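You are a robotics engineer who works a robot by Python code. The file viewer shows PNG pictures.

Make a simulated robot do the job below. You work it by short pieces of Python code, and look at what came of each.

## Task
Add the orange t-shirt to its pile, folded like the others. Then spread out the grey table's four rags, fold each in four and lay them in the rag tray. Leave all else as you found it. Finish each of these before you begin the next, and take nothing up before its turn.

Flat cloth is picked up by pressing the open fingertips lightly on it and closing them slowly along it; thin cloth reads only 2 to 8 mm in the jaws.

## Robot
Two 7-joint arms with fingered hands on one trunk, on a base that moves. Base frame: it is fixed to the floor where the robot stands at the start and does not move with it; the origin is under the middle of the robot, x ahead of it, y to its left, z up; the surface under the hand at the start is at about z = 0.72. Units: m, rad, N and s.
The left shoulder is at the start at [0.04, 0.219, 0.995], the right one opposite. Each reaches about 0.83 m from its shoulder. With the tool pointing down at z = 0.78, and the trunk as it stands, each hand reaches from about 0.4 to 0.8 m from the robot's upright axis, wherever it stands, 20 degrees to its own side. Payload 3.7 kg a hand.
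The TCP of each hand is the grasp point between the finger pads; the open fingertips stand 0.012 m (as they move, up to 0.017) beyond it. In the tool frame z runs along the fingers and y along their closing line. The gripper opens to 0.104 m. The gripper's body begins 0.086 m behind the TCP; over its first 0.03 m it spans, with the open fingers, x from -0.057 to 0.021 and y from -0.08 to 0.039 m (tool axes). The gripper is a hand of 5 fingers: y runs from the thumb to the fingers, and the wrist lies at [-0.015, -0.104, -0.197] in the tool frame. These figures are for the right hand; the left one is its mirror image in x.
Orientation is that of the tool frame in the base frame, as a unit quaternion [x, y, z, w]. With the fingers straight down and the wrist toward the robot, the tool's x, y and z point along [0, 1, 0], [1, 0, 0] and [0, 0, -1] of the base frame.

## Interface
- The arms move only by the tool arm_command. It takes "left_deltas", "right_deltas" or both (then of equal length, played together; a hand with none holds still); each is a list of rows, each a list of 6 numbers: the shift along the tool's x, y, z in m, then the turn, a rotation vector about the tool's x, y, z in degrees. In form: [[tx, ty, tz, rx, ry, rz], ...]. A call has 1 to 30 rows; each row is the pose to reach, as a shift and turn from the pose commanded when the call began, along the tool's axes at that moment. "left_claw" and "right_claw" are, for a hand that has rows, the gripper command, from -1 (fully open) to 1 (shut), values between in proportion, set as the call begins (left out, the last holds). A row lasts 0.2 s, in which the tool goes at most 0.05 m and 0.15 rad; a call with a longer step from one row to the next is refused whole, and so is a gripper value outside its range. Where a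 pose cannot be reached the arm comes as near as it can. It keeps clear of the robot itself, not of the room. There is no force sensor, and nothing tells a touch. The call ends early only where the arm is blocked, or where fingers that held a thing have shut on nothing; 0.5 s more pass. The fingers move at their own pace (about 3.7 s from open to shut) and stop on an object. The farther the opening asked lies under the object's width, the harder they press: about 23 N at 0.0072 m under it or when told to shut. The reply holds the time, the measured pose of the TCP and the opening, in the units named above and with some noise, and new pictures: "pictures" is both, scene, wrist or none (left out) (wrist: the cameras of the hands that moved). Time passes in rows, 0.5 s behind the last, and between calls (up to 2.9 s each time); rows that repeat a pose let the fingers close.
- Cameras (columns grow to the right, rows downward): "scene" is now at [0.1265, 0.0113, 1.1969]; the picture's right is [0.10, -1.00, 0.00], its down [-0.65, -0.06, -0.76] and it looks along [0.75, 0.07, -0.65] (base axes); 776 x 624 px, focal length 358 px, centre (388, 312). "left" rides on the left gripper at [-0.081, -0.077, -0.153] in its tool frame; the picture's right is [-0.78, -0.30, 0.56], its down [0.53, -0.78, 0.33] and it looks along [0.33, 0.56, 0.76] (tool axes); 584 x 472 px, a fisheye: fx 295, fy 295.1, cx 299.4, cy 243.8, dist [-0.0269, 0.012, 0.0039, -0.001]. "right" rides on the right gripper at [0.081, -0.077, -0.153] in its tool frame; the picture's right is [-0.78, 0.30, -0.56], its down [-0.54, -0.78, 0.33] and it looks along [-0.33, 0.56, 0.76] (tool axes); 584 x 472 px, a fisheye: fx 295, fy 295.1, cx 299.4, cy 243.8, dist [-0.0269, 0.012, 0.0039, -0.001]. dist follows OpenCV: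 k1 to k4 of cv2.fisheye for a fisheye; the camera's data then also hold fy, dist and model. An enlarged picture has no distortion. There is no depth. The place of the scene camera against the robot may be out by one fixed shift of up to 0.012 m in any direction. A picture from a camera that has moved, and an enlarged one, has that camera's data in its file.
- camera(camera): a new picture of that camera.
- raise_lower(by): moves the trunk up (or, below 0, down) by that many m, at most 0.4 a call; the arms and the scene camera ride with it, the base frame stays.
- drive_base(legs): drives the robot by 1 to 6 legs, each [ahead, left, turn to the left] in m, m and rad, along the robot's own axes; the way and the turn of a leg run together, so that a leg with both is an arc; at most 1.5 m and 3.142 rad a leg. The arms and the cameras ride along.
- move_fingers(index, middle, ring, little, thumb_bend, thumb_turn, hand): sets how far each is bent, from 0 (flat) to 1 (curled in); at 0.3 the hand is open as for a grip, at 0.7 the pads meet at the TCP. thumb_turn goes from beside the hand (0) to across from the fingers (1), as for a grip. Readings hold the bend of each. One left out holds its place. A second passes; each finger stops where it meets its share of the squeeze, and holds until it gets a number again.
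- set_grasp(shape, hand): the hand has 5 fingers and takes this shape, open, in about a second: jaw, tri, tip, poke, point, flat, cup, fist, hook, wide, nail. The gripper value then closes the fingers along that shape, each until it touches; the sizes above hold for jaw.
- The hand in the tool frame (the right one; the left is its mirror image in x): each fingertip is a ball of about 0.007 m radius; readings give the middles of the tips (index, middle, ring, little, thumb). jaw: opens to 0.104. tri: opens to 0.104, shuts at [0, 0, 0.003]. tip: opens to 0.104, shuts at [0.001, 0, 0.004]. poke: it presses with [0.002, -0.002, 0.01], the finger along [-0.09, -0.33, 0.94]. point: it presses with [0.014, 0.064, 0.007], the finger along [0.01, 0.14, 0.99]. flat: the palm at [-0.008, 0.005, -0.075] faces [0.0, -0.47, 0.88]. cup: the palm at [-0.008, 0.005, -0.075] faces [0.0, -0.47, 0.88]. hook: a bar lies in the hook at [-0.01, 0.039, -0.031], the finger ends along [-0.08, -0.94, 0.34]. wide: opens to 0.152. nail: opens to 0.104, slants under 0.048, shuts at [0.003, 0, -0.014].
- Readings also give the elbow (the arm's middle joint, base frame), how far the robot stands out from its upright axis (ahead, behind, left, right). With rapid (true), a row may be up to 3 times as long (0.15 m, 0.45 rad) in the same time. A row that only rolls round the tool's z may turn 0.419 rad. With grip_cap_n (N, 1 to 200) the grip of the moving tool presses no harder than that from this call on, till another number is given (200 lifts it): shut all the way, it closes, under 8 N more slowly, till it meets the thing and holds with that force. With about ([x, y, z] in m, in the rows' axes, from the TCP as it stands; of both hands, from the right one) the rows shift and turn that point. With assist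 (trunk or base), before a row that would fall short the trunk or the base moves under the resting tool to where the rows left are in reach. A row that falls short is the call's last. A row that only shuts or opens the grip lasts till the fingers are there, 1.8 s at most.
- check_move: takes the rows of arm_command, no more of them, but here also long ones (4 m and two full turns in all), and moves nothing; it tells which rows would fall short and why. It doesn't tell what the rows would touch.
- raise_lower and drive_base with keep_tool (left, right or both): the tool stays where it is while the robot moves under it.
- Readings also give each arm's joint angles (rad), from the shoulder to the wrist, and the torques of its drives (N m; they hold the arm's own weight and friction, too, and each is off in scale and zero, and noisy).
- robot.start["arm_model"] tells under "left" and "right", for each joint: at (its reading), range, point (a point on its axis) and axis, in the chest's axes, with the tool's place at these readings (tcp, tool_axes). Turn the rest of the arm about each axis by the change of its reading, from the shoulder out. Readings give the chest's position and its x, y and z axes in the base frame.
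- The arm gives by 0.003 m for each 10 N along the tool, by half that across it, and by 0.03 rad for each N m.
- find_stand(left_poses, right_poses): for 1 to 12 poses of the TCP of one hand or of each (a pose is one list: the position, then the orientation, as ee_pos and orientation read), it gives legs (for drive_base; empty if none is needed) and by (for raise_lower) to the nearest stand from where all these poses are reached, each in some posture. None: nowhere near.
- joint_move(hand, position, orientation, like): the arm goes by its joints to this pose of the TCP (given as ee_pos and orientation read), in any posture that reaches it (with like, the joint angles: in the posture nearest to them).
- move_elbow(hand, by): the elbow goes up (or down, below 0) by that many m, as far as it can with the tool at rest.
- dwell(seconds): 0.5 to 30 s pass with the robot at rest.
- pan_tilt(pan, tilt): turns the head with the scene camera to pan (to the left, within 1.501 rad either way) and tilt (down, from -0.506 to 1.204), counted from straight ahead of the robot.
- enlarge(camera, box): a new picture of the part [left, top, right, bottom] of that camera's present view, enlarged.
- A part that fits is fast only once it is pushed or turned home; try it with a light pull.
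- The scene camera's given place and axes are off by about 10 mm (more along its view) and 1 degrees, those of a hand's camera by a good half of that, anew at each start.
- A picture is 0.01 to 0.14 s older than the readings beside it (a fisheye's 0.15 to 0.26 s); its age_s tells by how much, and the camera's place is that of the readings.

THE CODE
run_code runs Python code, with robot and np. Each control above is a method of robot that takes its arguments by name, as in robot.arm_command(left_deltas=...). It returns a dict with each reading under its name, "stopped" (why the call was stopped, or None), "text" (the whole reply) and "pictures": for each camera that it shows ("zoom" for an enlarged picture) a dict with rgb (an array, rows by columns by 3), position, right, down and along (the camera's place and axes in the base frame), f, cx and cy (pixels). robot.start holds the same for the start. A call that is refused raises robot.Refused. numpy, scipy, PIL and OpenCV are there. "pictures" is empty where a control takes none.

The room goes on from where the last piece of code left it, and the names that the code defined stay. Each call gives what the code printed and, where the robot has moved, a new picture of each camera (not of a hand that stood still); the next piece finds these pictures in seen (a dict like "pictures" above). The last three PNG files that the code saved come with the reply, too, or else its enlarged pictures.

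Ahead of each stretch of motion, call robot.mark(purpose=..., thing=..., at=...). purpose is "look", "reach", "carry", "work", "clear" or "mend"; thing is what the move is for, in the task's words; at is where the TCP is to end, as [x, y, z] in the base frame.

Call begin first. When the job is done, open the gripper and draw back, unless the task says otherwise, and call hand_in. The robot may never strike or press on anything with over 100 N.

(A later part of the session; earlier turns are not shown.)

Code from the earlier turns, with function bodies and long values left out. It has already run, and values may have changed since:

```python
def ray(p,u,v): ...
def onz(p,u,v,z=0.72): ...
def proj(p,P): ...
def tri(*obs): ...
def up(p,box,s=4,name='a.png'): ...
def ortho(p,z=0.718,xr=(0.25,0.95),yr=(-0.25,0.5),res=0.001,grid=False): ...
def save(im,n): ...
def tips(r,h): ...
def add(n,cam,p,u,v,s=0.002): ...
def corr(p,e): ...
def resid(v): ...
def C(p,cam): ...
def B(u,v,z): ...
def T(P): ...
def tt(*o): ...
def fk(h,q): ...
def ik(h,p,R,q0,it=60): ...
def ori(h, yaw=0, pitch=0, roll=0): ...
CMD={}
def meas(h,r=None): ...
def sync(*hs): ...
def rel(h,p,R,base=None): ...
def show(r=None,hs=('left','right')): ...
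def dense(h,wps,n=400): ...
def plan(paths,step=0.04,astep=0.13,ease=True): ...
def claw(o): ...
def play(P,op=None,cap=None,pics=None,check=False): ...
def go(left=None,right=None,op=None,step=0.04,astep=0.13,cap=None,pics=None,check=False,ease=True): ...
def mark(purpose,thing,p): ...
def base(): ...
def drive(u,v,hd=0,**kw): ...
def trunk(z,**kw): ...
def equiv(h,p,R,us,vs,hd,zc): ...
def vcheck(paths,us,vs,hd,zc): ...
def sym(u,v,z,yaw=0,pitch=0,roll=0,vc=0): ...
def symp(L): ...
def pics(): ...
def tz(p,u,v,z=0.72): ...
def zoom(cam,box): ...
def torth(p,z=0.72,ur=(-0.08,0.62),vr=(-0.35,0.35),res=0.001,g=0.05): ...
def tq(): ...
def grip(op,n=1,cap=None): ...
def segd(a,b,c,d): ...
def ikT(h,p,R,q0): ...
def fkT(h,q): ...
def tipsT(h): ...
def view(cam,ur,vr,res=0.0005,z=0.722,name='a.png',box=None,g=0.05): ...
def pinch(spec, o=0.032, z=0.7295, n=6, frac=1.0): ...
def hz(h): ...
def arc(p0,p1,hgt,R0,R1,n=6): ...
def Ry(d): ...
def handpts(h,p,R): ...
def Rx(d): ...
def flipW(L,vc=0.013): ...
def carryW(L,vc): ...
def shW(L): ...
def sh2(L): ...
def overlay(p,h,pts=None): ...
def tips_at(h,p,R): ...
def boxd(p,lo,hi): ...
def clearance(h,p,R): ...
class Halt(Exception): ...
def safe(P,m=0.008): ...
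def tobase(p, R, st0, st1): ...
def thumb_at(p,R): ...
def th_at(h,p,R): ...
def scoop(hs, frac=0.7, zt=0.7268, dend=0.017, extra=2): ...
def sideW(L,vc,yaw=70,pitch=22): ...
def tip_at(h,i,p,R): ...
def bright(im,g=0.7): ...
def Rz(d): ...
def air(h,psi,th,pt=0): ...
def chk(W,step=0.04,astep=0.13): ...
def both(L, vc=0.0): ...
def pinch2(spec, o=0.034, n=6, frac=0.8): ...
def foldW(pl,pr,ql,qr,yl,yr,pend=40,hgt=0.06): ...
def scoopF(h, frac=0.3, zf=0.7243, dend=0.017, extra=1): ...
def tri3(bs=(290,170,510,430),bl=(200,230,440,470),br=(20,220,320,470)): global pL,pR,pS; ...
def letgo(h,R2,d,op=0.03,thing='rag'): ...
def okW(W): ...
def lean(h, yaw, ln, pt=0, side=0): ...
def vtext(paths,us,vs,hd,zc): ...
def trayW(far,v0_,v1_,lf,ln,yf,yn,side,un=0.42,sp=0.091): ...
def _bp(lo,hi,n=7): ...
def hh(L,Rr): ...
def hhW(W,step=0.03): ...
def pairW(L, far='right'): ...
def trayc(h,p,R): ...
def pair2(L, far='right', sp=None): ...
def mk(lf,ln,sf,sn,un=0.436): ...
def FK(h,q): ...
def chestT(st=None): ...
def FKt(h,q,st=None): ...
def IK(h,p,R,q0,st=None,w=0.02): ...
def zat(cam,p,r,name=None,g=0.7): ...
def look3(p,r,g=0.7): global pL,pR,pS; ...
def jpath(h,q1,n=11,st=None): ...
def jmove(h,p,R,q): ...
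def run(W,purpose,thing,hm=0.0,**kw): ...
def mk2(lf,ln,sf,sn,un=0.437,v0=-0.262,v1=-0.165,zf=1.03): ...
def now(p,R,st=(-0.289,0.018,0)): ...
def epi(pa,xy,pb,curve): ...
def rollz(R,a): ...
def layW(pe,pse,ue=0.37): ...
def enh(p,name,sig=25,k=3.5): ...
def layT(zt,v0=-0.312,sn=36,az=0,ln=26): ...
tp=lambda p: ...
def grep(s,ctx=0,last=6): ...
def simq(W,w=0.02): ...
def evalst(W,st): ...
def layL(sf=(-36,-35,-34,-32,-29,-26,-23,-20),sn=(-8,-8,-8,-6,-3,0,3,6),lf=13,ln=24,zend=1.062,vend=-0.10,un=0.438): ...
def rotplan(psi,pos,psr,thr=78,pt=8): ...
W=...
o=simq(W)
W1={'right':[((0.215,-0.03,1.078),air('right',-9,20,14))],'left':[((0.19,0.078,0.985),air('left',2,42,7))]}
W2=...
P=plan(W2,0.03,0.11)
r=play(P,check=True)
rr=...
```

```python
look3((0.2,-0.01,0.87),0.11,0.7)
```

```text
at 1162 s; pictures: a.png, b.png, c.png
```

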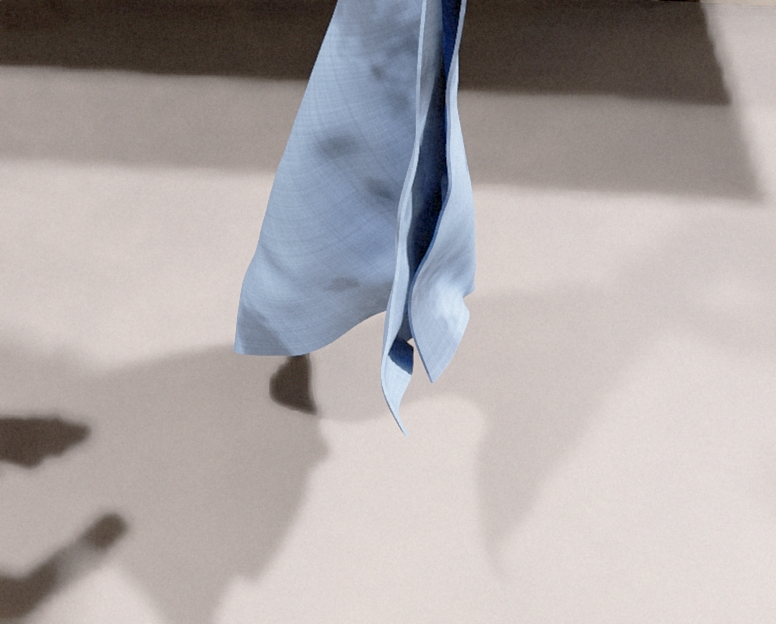

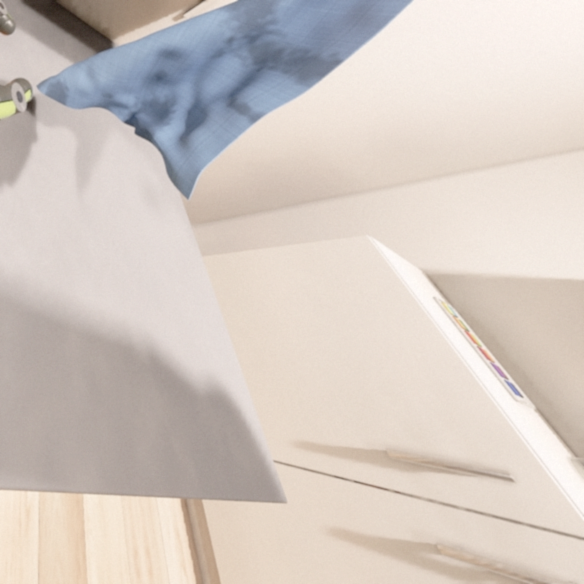

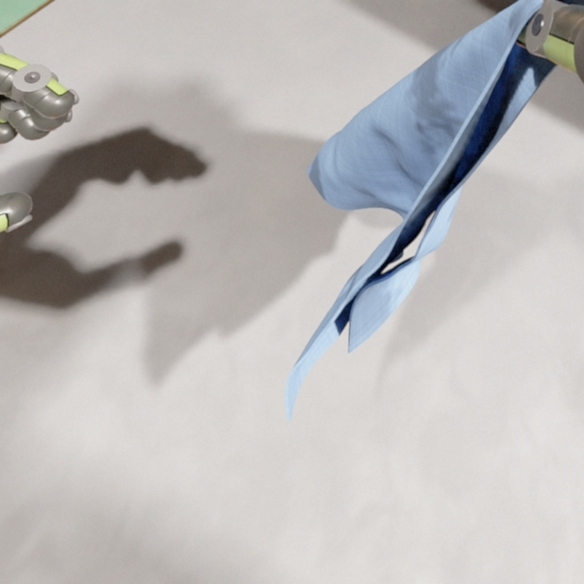

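```python
pS=zat('scene',(0.17,-0.02,0.88),0.07,'a.png',0.7)
pL=zoom('left',[400,300,540,440]);save(bright(pL['rgb'],0.7),'b.png')
pR=zoom('right',[180,360,290,470]);save(bright(pR['rgb'],0.7),'c.png')
```

```text
at 1166 s; pictures: a.png, b.png, c.png
```

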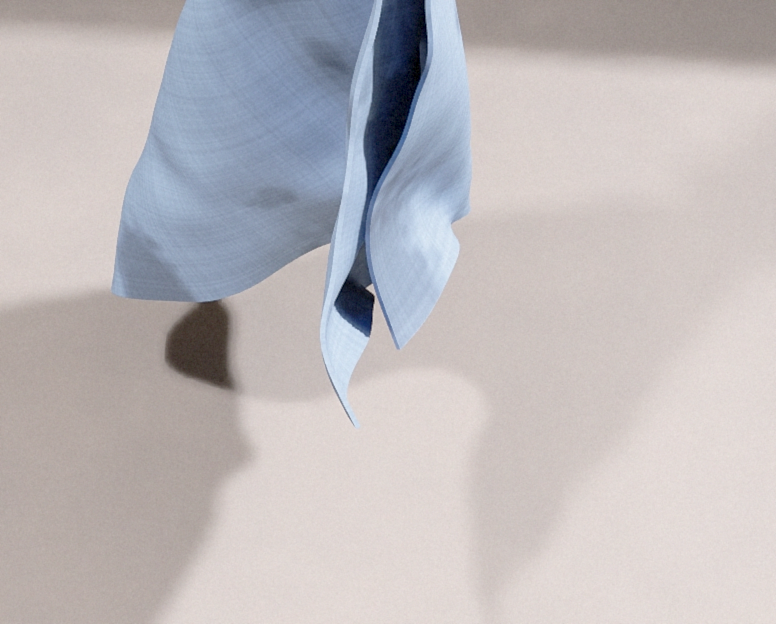

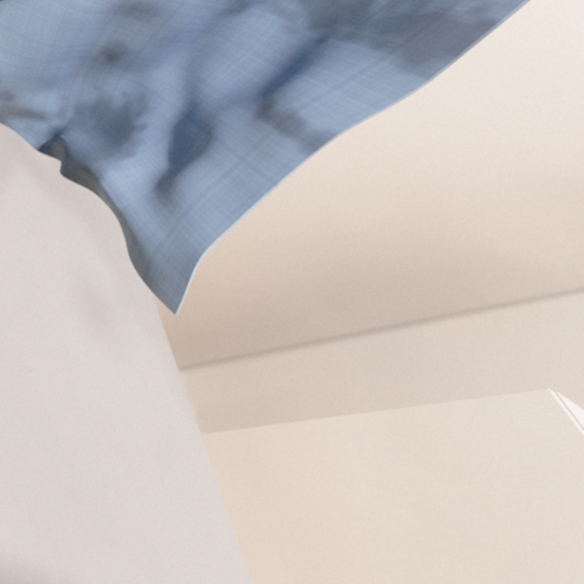

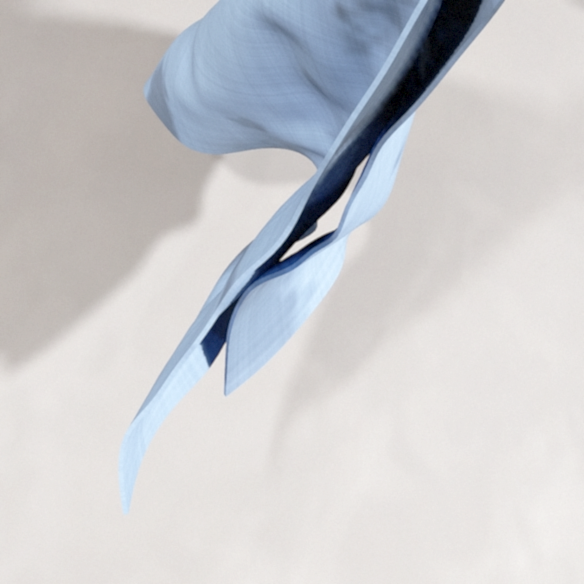

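```python
c0,e=tt((pS,356,428),(pL,176,315),(pR,125,514));print('d',c0,e)
cb,e=tt((pS,398,349),(pR,226,396));print('b',cb,e)
k,e=tt((pS,322,345),(pL,203,255),(pR,126,435));print('kink',k,e)
cS1=[(356,428),(322,345),(330,260),(345,170),(350,90),(378,0)]
for xy in [(270,190),(335,138),(420,88)]: print('up',xy,epi(pL,xy,pS,cS1))
cS2=[(356,428),(348,392),(358,360),(371,335),(374,295)]
for xy in [(150,287),(130,255),(105,200),(62,172)]: print('low',xy,epi(pL,xy,pS,cS2))
print(CMD['right'][0],np.linalg.norm(c0-CMD['right'][0]))
```

```text
d [ 0.1362 -0.0116  0.8791] [0.0011 0.0005 0.001 ]
b [ 0.1666 -0.0234  0.8707] [0.0011 0.0011]
kink [ 0.1466 -0.0018  0.8993] [0.002  0.0012 0.001 ]
up (270, 190) (array([ 0.1607, -0.0026,  0.9297]), np.float64(0.0003), array([339., 209.]))
up (335, 138) (array([ 0.1703, -0.0032,  0.9552]), np.float64(0.0), array([349., 101.]))
up (420, 88) (array([ 0.1775, -0.0072,  0.982 ]), np.float64(0.001), array([378.,   0.]))
low (150, 287) (array([ 0.1454, -0.01  ,  0.874 ]), np.float64(0.0001), array([351., 407.]))
low (130, 255) (array([ 0.1581, -0.011 ,  0.8697]), np.float64(0.0), array([353., 376.]))
low (105, 200) (array([ 0.1851, -0.0172,  0.8633]), np.float64(0.0001), array([373., 306.]))
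low (62, 172) (array([ 0.2053, -0.0196,  0.8442]), np.float64(0.0008), array([374., 295.]))
[ 0.235 -0.012  1.087] 0.2302288667726821
at 1166 s; pictures: none, as the robot has not moved
```

```python
axr=CMD['right'][0].copy();pos=np.array([0.26,-0.022,1.09]);psr=35
Z=Rz(-(psr+10));c=pos+Z@(c0-axr);print(c)
Rg=air('left',41,72,0)
W={'right':[(pos,air('right',psr,22,11))],'left':[(c+[0,0,0.008]-0.06*Rg[:,2],Rg)]}
print(hhW(W).min());chk(W);o=simq(W);print({h:np.round(o[h][-1],2).tolist() for h in o})
print(IK('left',c+0.025*Rg[:,2],Rg,o['left'][-1][:7]))
```

```text
[0.1904 0.0481 0.8821]
0.159
7 True every row is in reach | left 
{'right': [1.61, 0.28, -1.16, 1.74, 0.7, -1.98, 1.86, 1.13, 0.0], 'left': [0.6, 0.8, -1.23, 2.4, -0.41, -1.29, 2.68, 0.92, 0.0]}
(array([ 0.6573,  0.5544, -1.2615,  2.1041, -0.4416, -1.2335,  2.6806]), np.float64(5.915462311070872e-05))
at 1169 s; pictures: scene
```

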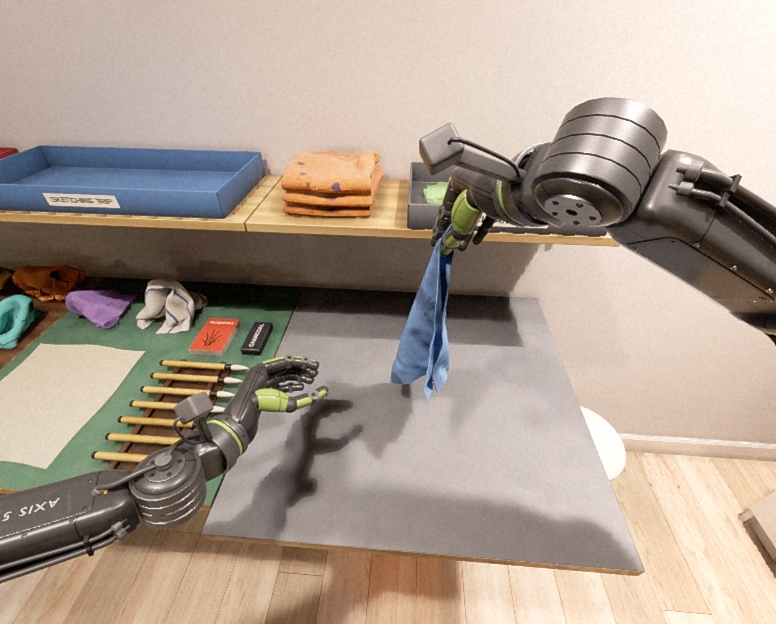

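```python
W={'right':[(pos,air('right',psr,29,6))],'left':[(c+[0,0,0.008]-0.065*Rg[:,2],Rg)]}
rr=run(W,'reach','blue rag',astep=0.075,step=0.02,hm=0.03,op={'left':0.026})
print(np.array(rr['right_fingertips'])[[0,1,4],1],rr['right_joint angles'],rr['left_joint angles'])
```

```text
[ 0.0032  0.0027 -0.0084] [1.607, 0.367, -1.14, 1.806, 0.784, -1.868, 1.941] [0.489, 0.78, -1.107, 2.428, -0.408, -1.265, 2.59]
at 1174 s; pictures: scene, right, left
```

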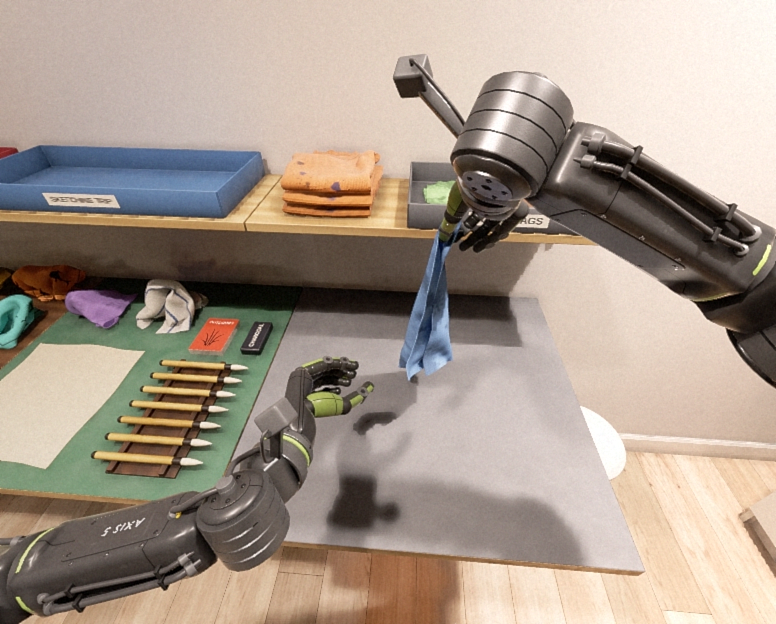

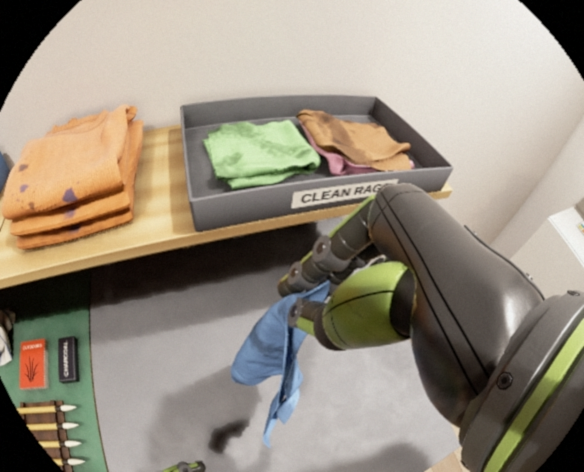

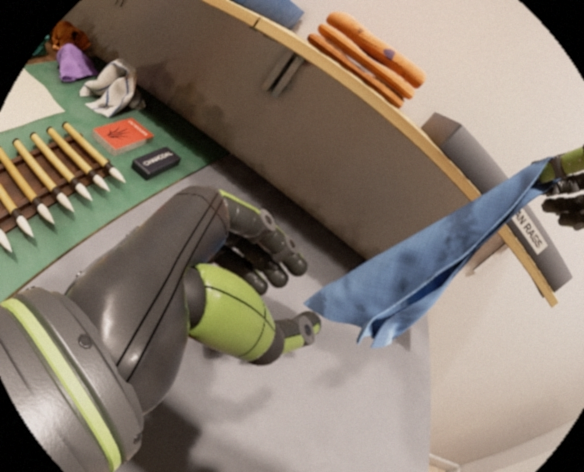

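```python
look3((0.195,0.04,0.885),0.06,0.7)
```

```text
at 1178 s; pictures: a.png, b.png, c.png
```

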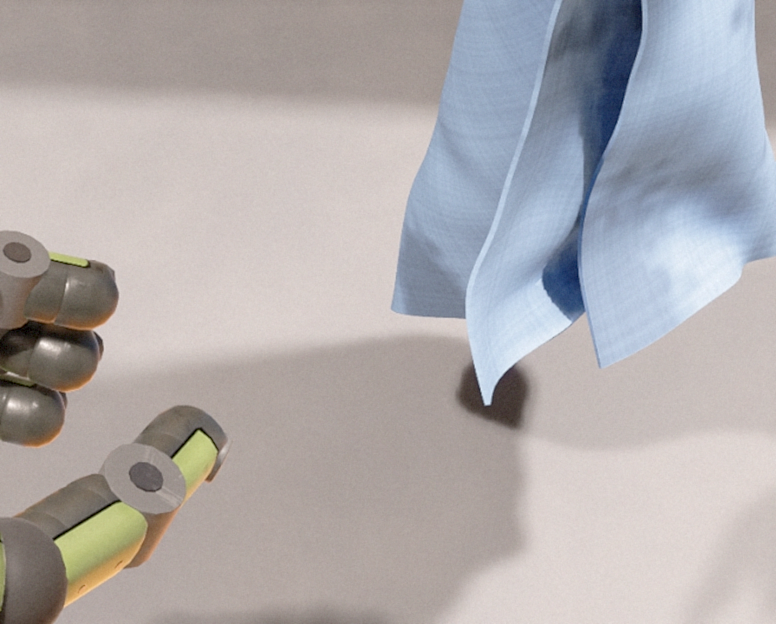

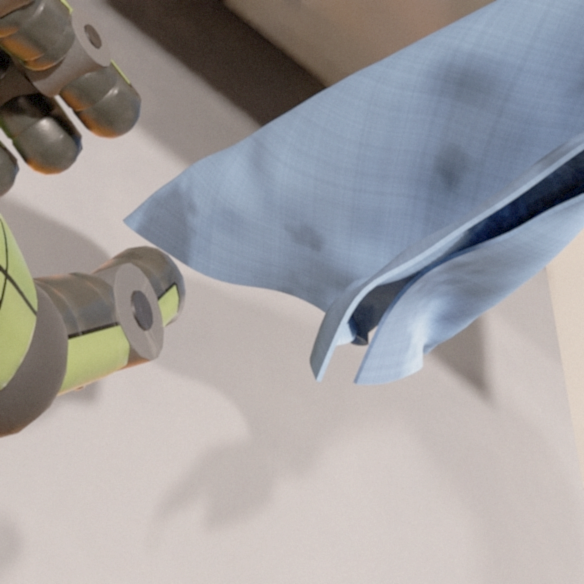

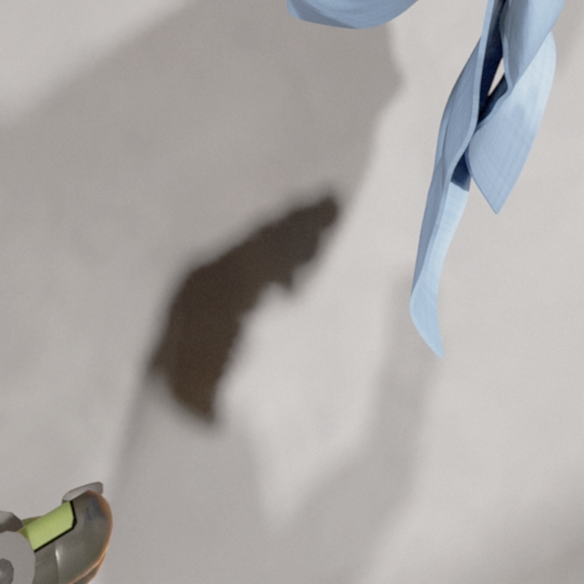

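```python
c0,e=tt((pS,488,406),(pL,319,381),(pR,442,357));print('d',c0,e)
cb,e=tt((pS,601,368),(pL,356,384),(pR,497,213));print('b',cb,e)
k,e=tt((pS,467,300),(pL,326,313),(pR,411,310));print('kink',k,e)
def lowtip(pc):
    a=pc['rgb'].astype(int);m=(a[...,2]-a[...,0]>18)
    import cv2
    m=cv2.morphologyEx(m.astype(np.uint8),cv2.MORPH_OPEN,np.ones((3,3),np.uint8))
    ys,xs=np.nonzero(m);y=ys.max();return xs[ys>=y-1].mean(),y
for i in range(8):
    r0=robot.enlarge(camera='scene',box=[370,335,460,405]);pc=C(r0['pictures']['zoom'],'scene');x,y=lowtip(pc);print(r0.get('time'),round(x),y,np.round(tz(pc,x,y,c0[2]),4))
```

```text
d [0.1719 0.0165 0.884 ] [0.0021 0.0008 0.0019]
b [ 0.197  -0.009   0.8681] [0.0024 0.0011 0.0021]
kink [0.186  0.0224 0.8951] [0.0051 0.0041 0.0029]
None 354 408 [0.1732 0.0185 0.884 ]
None 354 409 [0.173  0.0186 0.884 ]
None 354 409 [0.173  0.0185 0.884 ]
None 354 409 [0.173  0.0185 0.884 ]
None 354 409 [0.173  0.0186 0.884 ]
None 354 408 [0.1732 0.0185 0.884 ]
None 354 409 [0.173  0.0185 0.884 ]
None 354 409 [0.173  0.0186 0.884 ]
at 1179 s; pictures: 2884_zoom.png, 2885_zoom.png, 2886_zoom.png
```

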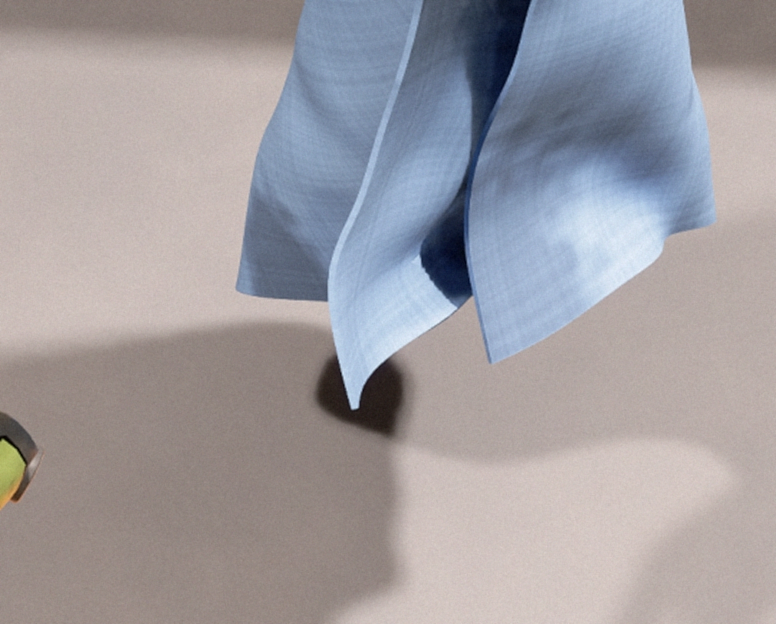

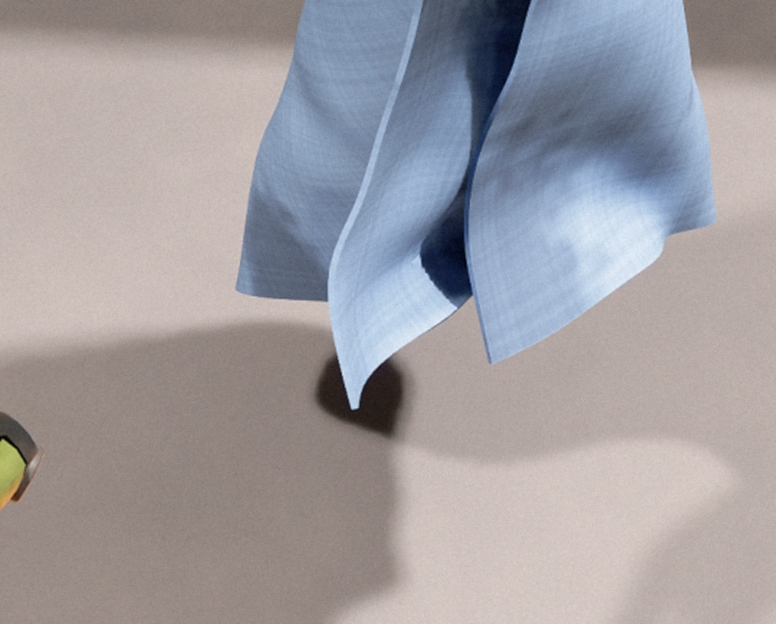

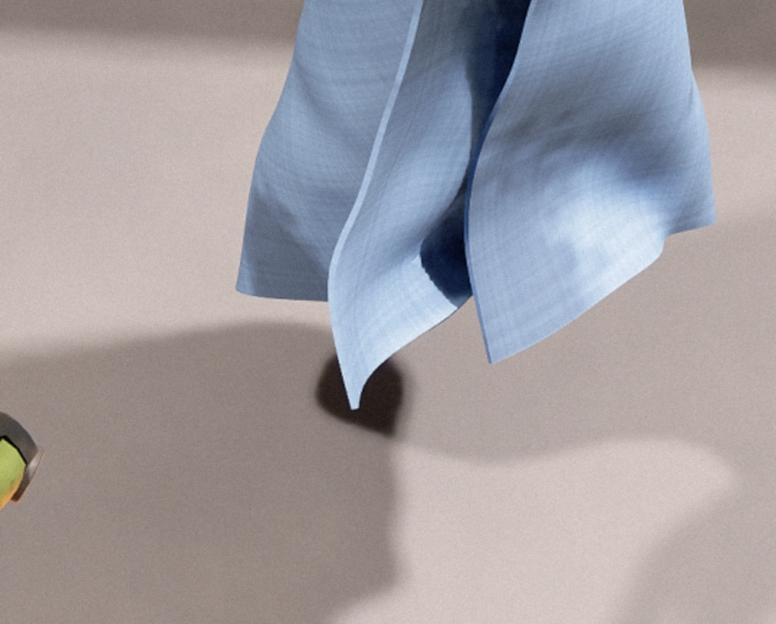

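```python
look3((0.185,0.012,0.89),0.045,0.7)
```

```text
at 1179 s; pictures: a.png, b.png, c.png
```

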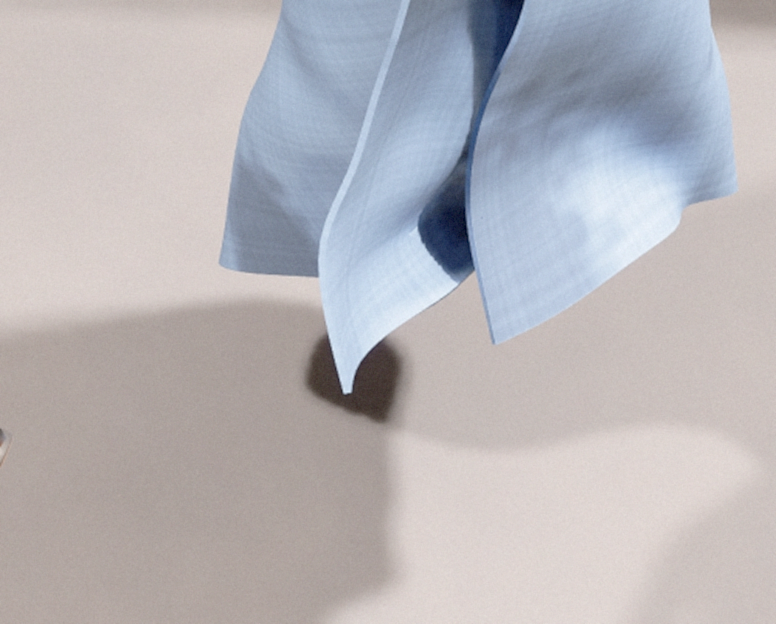

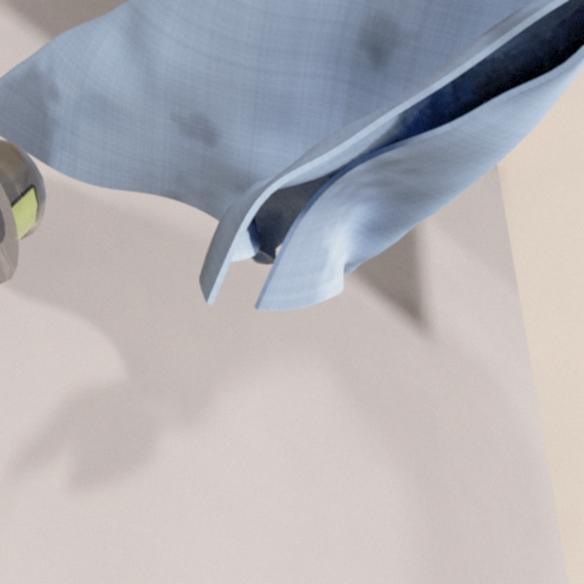

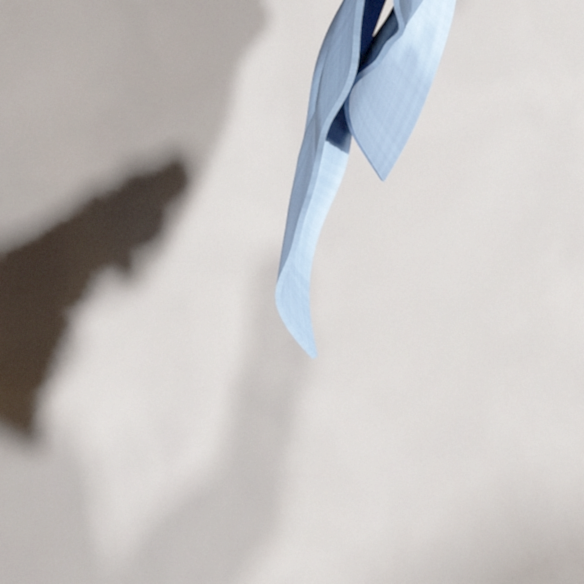

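```python
c0,e=tt((pS,347,394),(pL,211,304),(pR,315,357));print('d',c0,e,tt((pS,347,394),(pL,211,304)))
cb,e=tt((pS,493,343),(pL,257,308),(pR,383,181));print('b',cb,e,tt((pS,493,343),(pL,257,308)))
cL1=[(211,304),(238,228),(260,197),(320,155),(400,110),(470,62),(560,5)]
for xy in [(329,335),(320,280),(322,235),(350,175),(385,65)]: print('up',xy,epi(pS,xy,pL,cL1))
cL2=[(211,304),(200,283),(205,265),(230,262),(255,257),(268,263)]
for xy in [(356,365),(385,338),(430,306),(465,280)]: print('low',xy,epi(pS,xy,pL,cL2))
cL3=[(257,308),(285,240),(325,185),(365,158),(450,120),(540,75)]
for xy in [(478,275),(466,200),(480,115),(520,10)]: print('b up',xy,epi(pS,xy,pL,cL3))
```

```text
d [0.1724 0.0166 0.8836] [0.0019 0.0006 0.0021] (array([0.1709, 0.0183, 0.8853]), array([0.0007, 0.0007]))
b [ 0.1973 -0.0087  0.868 ] [0.0024 0.001  0.0025] (array([ 0.1959, -0.0066,  0.8696]), array([0.0011, 0.0011]))
up (329, 335) (array([0.1768, 0.0219, 0.8936]), np.float64(0.0001), array([230., 250.]))
up (320, 280) (array([0.1817, 0.0238, 0.9013]), np.float64(0.0001), array([252., 208.]))
up (322, 235) (array([0.184 , 0.0239, 0.9092]), np.float64(0.0001), array([281., 182.]))
up (350, 175) (array([0.1905, 0.02  , 0.9168]), np.float64(0.0001), array([326., 152.]))
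up (385, 65) (array([0.196 , 0.0157, 0.9366]), np.float64(0.0001), array([420.,  96.]))
low (356, 365) (array([0.1826, 0.017 , 0.8795]), np.float64(0.0), array([204., 270.]))
low (385, 338) (array([0.1876, 0.0123, 0.8808]), np.float64(0.0), array([226., 262.]))
low (430, 306) (array([0.1948, 0.0049, 0.8809]), np.float64(0.0002), array([255., 257.]))
low (465, 280) (array([ 0.2058, -0.0018,  0.8732]), np.float64(0.0015), array([255., 257.]))
b up (478, 275) (array([ 0.2034, -0.0032,  0.8798]), np.float64(0.0), array([281., 250.]))
b up (466, 200) (array([ 0.2085, -0.0003,  0.8925]), np.float64(0.0), array([314., 201.]))
b up (480, 115) (array([ 0.2134, -0.0014,  0.9083]), np.float64(0.0001), array([371., 155.]))
b up (520, 10) (array([ 0.2158, -0.0062,  0.9307]), np.float64(0.0001), array([469., 110.]))
at 1179 s; pictures: none, as the robot has not moved
```

```python
Rg=air('left',56,77,0);G=np.array([0.196,0.0125,0.898])
W={'left':[(G-0.05*Rg[:,2]+[0.002,0.006,0],air('left',54,76,0)),(G-0.025*Rg[:,2],Rg),(G,Rg)]}
print(hhW(W).min());chk(W)
rr=run(W,'reach','blue rag',astep=0.08,step=0.016,hm=0.03)
print(rr['left_joint angles']);print(tipsT('left'))
look3((0.192,0.012,0.893),0.05,0.7)
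```

```text
Traceback (most recent call last):
  File "code539", line 3, in <module>
    print(hhW(W).min());chk(W)
          ~~~^^^
  File "code253", line 18, in hhW
    P=plan(W,step,0.12);return np.round([hh(a,b) for a,b in zip(P['left'],P['right'])],3)
                                                                          ~^^^^^^^^^
KeyError: 'right'
at 1179 s; pictures: none, as the robot has not moved
```

```python
rr=run(W,'reach','blue rag',astep=0.08,step=0.016,hm=0.03)
print(rr['left_joint angles']);print(tipsT('left'))
look3((0.192,0.012,0.893),0.05,0.7)
```

```text
[0.52, 0.284, -1.19, 2.063, -0.724, -1.518, 2.621]
[[ 0.2111  0.0261  0.9027]
 [ 0.2091  0.0284  0.8868]
 [ 0.2027  0.0338  0.8718]
 [ 0.1916  0.0438  0.8593]
 [ 0.1866 -0.0054  0.897 ]]
at 1183 s; pictures: scene, left, a.png, b.png, c.png
```

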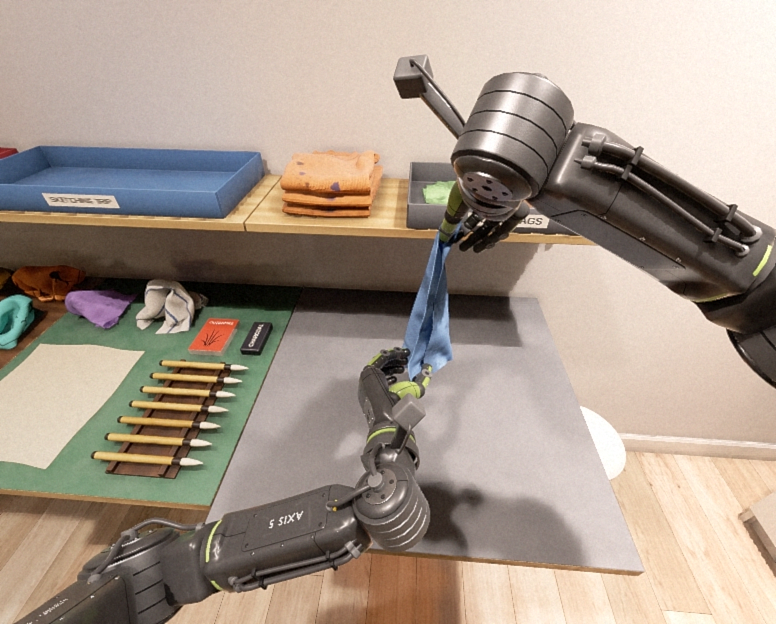

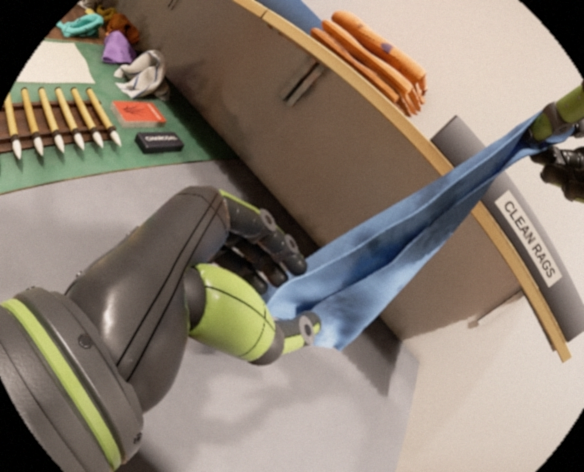

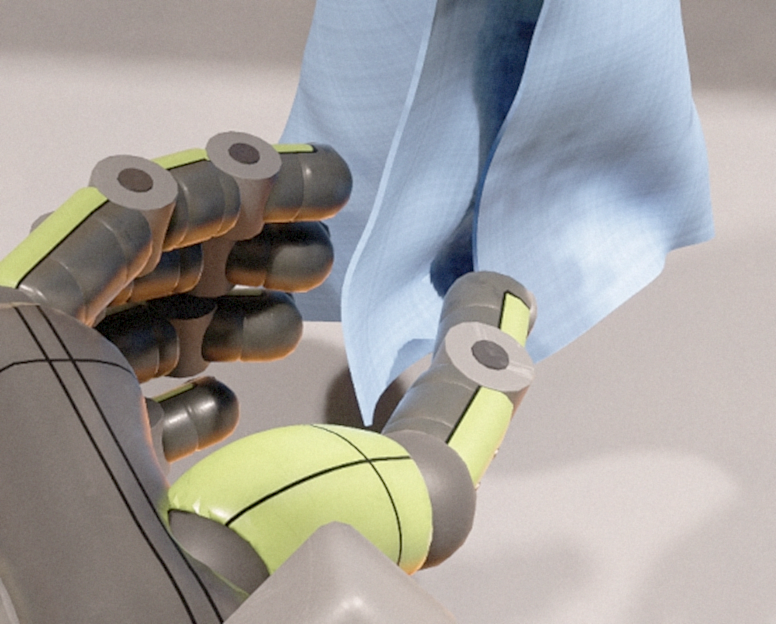

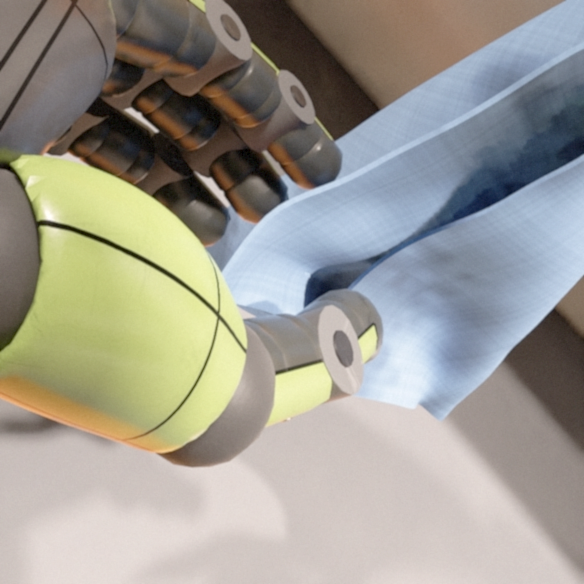

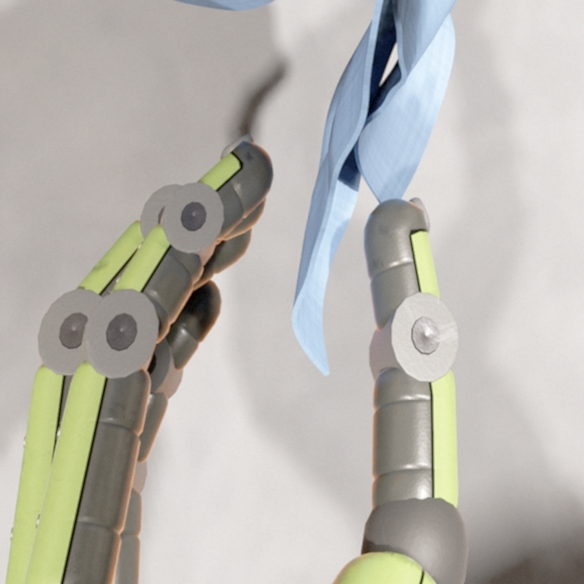

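```python
p,R=CMD['left']
P={'left':[(p+R@np.array([0,d,0]),R) for d in (0.001,0.002,0.002,0.002,0.002,0.002)]}
mark('reach','blue rag',P['left'][-1][0]);rr=play(P,{'left':0},cap=10)
print(np.array(rr['left_fingertips'])[[0,1,2,4]],np.array(rr['right_fingertips'])[[0,1,4],1])
look3((0.192,0.012,0.893),0.05,0.7)
```

```text
[[-0.0048  0.003   0.004 ]
 [ 0.0115  0.0029  0.0049]
 [ 0.0263 -0.0002  0.0001]
 [ 0.001  -0.0085  0.0046]] [ 0.0032  0.0027 -0.0084]
at 1187 s; pictures: scene, left, a.png, b.png, c.png
```

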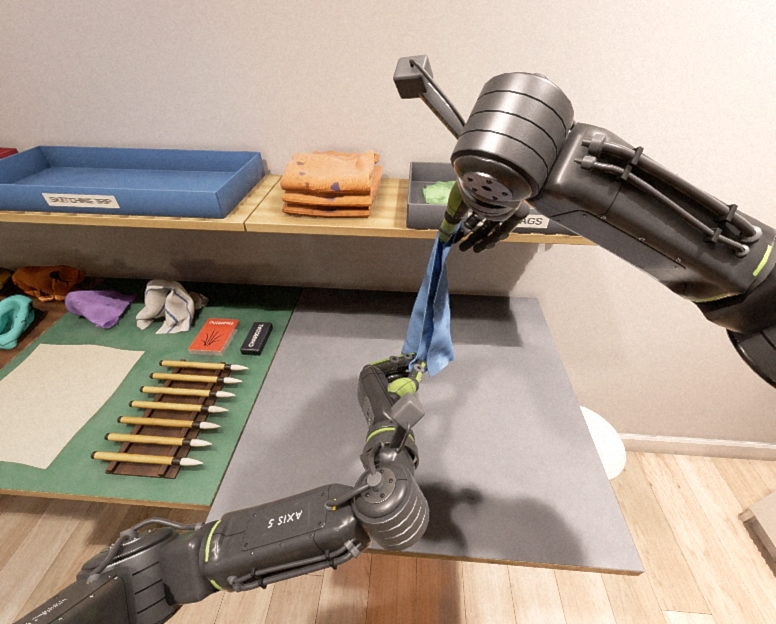

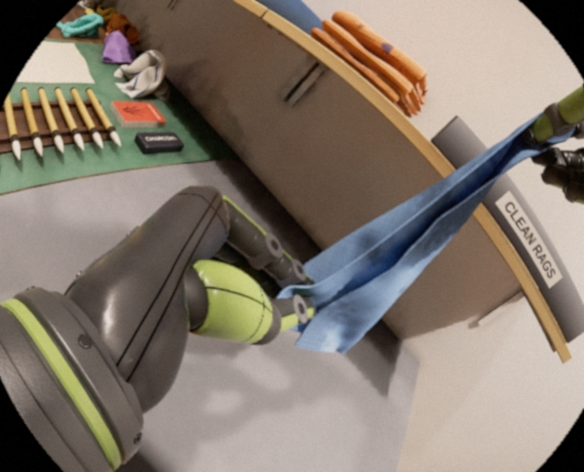

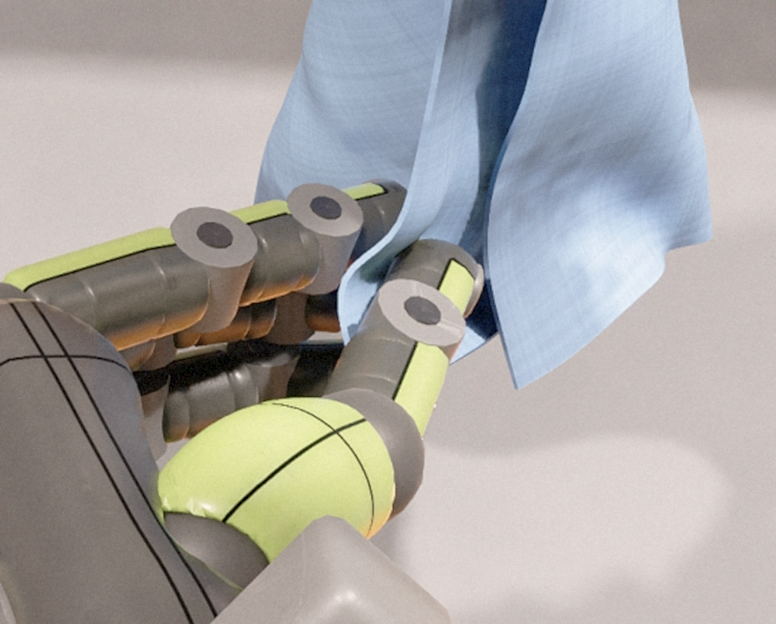

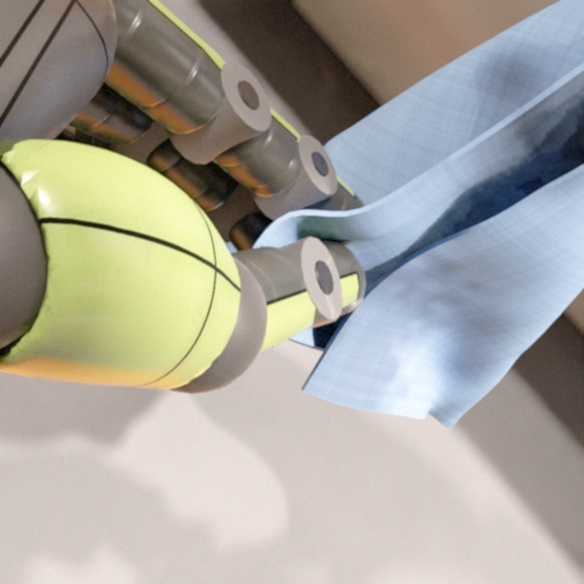

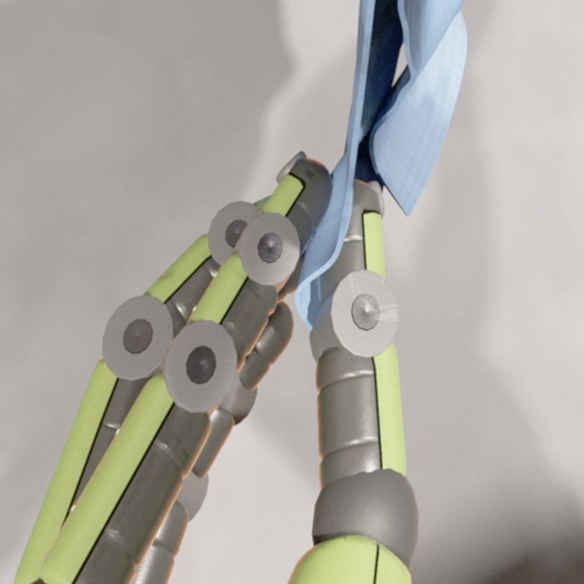

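```python
VC=0.01
Wl=both([(0.135,.1,0.995,-10,19,9)],VC)
W={'right':[((0.2,-0.05,1.05),air('right',12,25,7))]+Wl['right'],
   'left':[((0.175,0.075,0.935),air('left',26,54,3))]+Wl['left']}
print(hhW(W).min());chk(W)
P=plan(W,0.03,0.11);print(np.round([np.linalg.norm(a[0]-b[0]) for a,b in zip(P['left'],P['right'])],3))
o=simq(W);print({h:np.round(o[h][-1],2).tolist() for h in o})
rr=run(W,'work','blue rag',step=0.03,astep=0.11,hm=0.02)
for h in ('left','right'): print(np.array(rr[h+'_fingertips'])[[0,1,4],1],rr[h+'_joint angles'])
```

```text
0.093
12 True every row is in reach | left 
[0.2   0.191 0.183 0.178 0.174 0.172 0.171 0.172 0.175 0.179 0.184 0.19
 0.197 0.2  ]
{'right': [1.31, 0.96, -1.05, 2.36, 1.03, -1.33, 1.31, 1.06, 0.0], 'left': [1.28, 0.89, -1.01, 2.35, 1.0, -1.39, 1.33, 1.05, 0.0]}
[ 0.003   0.0029 -0.0085] [1.272, 0.881, -1.0, 2.36, 0.993, -1.405, 1.337]
[ 0.0032  0.0027 -0.0082] [1.309, 0.965, -1.04, 2.363, 1.038, -1.333, 1.312]
at 1192 s; pictures: scene, right, left
```

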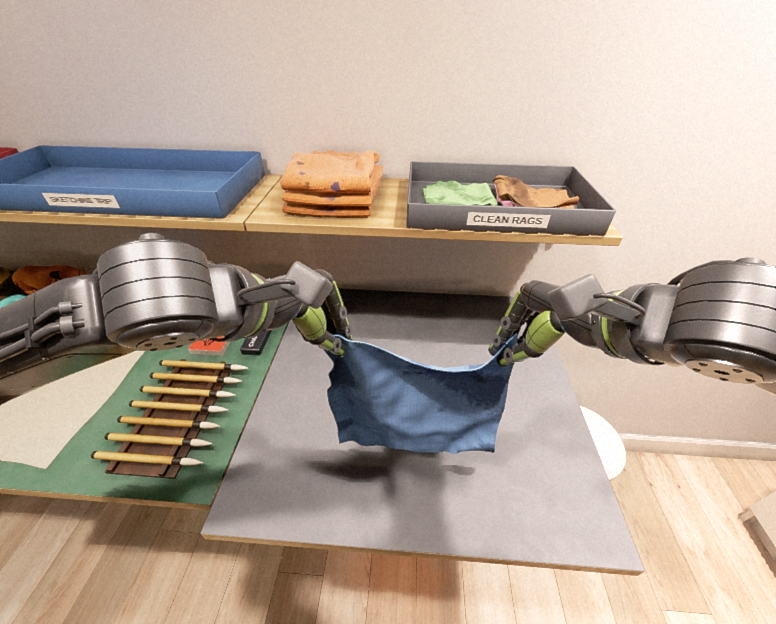

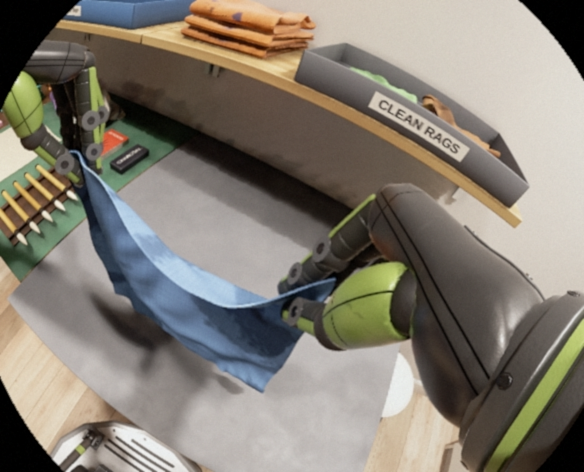

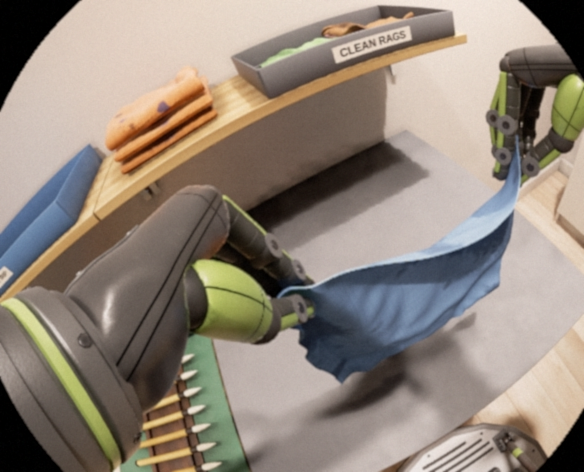

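```python
look3((0.135,0.01,0.88),0.15,0.7)
```

```text
at 1193 s; pictures: a.png, b.png, c.png
```

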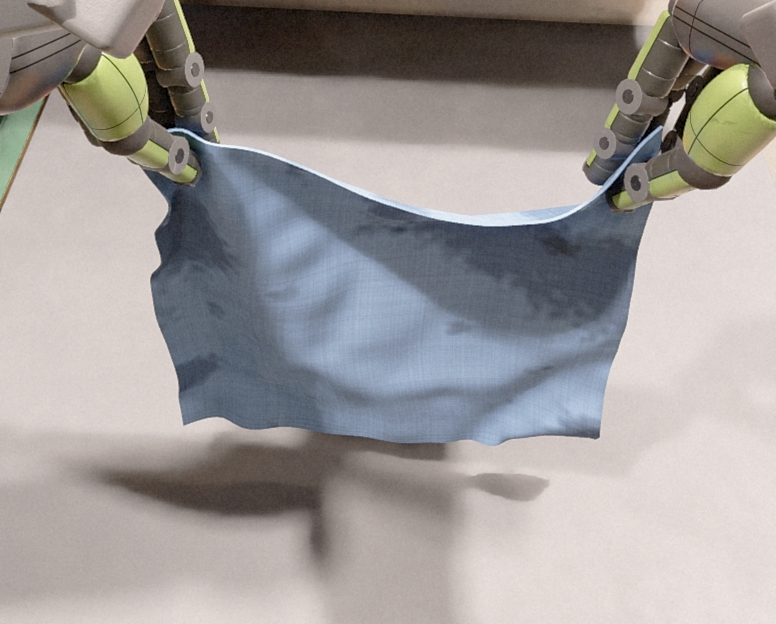

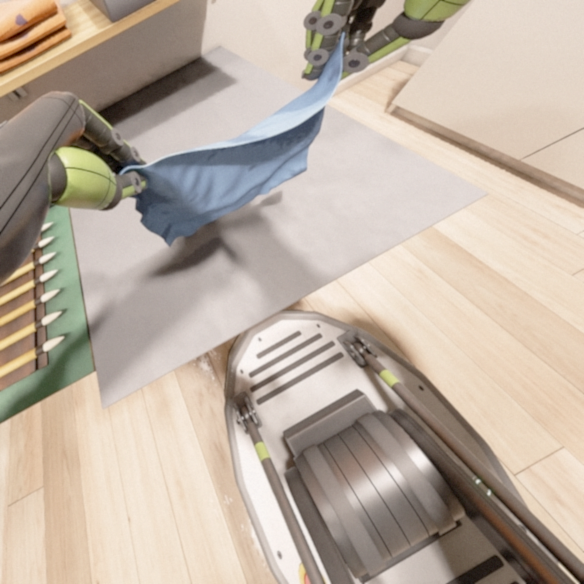

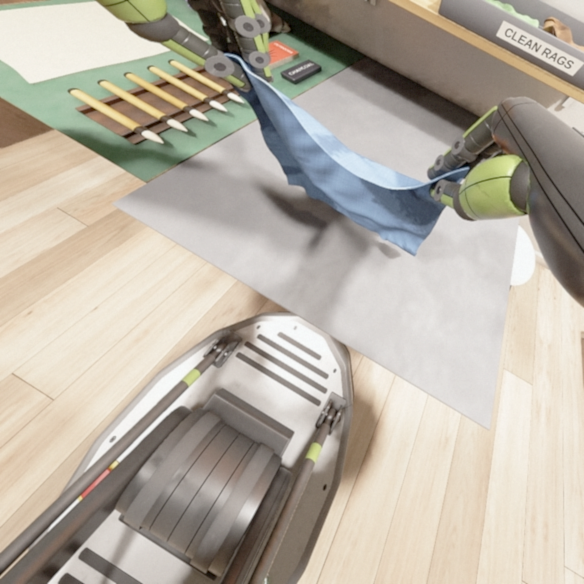

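```python
print('BL',tt((pS,184,425),(pL,170,246),(pR,289,184)),'BR',tt((pS,600,437),(pL,306,170),(pR,415,255)))
cR=[(243,63),(285,100),(325,135),(365,170),(400,185),(430,178),(450,170)]
pts=[]
for xy in [(215,146),(270,155),(340,185),(410,212),(480,224),(550,221),(600,190)]:
    r=epi(pS,xy,pR,cR);print(xy,r);pts.append(r[0])
pts=np.array(pts);print(np.linalg.norm(np.diff(pts,axis=0),axis=1).sum(),np.linalg.norm(pts[0]-pts[-1]))
cR2=[(289,184),(302,186),(310,198),(345,220),(380,238),(415,255)]
for xy in [(245,429),(330,433),(420,443),(490,445)]: print('bottom',xy,epi(pS,xy,pR,cR2))
```

```text
BL (array([0.1302, 0.1299, 0.7563]), array([0.0011, 0.0021, 0.0012])) BR (array([ 0.1221, -0.1168,  0.7933]), array([0.0003, 0.0009, 0.0009]))
(215, 146) (array([0.133 , 0.0958, 1.0025]), np.float64(0.0003), array([255.,  74.]))
(270, 155) (array([0.1265, 0.0699, 1.0052]), np.float64(0.0001), array([273.,  89.]))
(340, 185) (array([0.1274, 0.0382, 0.9869]), np.float64(0.0002), array([311., 122.]))
(410, 212) (array([0.1257, 0.0054, 0.9735]), np.float64(0.0001), array([342., 150.]))
(480, 224) (array([ 0.119 , -0.0263,  0.9756]), np.float64(0.0001), array([368., 171.]))
(550, 221) (array([ 0.1544, -0.0676,  0.9402]), np.float64(0.0), array([417., 181.]))
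(600, 190) (array([ 0.0939, -0.0645,  1.031 ]), np.float64(0.0014), array([400., 185.]))
0.3054476425406678 0.16744297536773525
bottom (245, 429) (array([0.1315, 0.0918, 0.7563]), np.float64(0.0002), array([308., 195.]))
bottom (330, 433) (array([0.1236, 0.0385, 0.7726]), np.float64(0.0007), array([330., 211.]))
bottom (420, 443) (array([ 0.1228, -0.0145,  0.7715]), np.float64(0.0004), array([358., 226.]))
bottom (490, 445) (array([ 0.1242, -0.056 ,  0.7722]), np.float64(0.0004), array([380., 238.]))
at 1193 s; pictures: none, as the robot has not moved
```

```python
W0=both([(0.116,.104,0.983,-10,16,8)],VC)
p,R=W0['right'][0];W0['right'][0]=(np.array(p)+[0,0,-0.022],R)
W=both([(0.136,.104,0.95,-9,16,7),(0.195,.104,0.897,-7,16,4),(0.268,.104,0.832,-4,16,1),(0.333,.104,0.772,-2,15,-3),(0.368,.104,0.743,-2,15,-5)],VC)
for i,(du,dz) in enumerate([(0,-0.022),(-0.003,-0.019),(-0.008,-0.013),(-0.014,-0.005),(-0.018,0.001)]):
    p,R=W['right'][i];W['right'][i]=(np.array(p)+[du,0,dz],R)
chk(W0)
rr=run(W0,'work','blue rag',step=0.012,astep=0.1,hm=0.02)
for h in ('left','right'): print(np.array(rr[h+'_fingertips'])[[0,1,4],1],rr[h+'_joint angles'])
print(hhW(W).min());chk(W)
look3((0.12,0.01,0.87),0.15,0.7)
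```

```text
1 True every row is in reach | left 
[ 0.003   0.0029 -0.0085] [1.271, 0.885, -1.021, 2.421, 0.979, -1.463, 1.356]
[ 0.0032  0.0027 -0.0082] [1.244, 0.988, -1.086, 2.44, 0.944, -1.347, 1.337]
0.064
9 True every row is in reach | left
at 1195 s; pictures: scene, right, left, a.png, b.png, c.png
```

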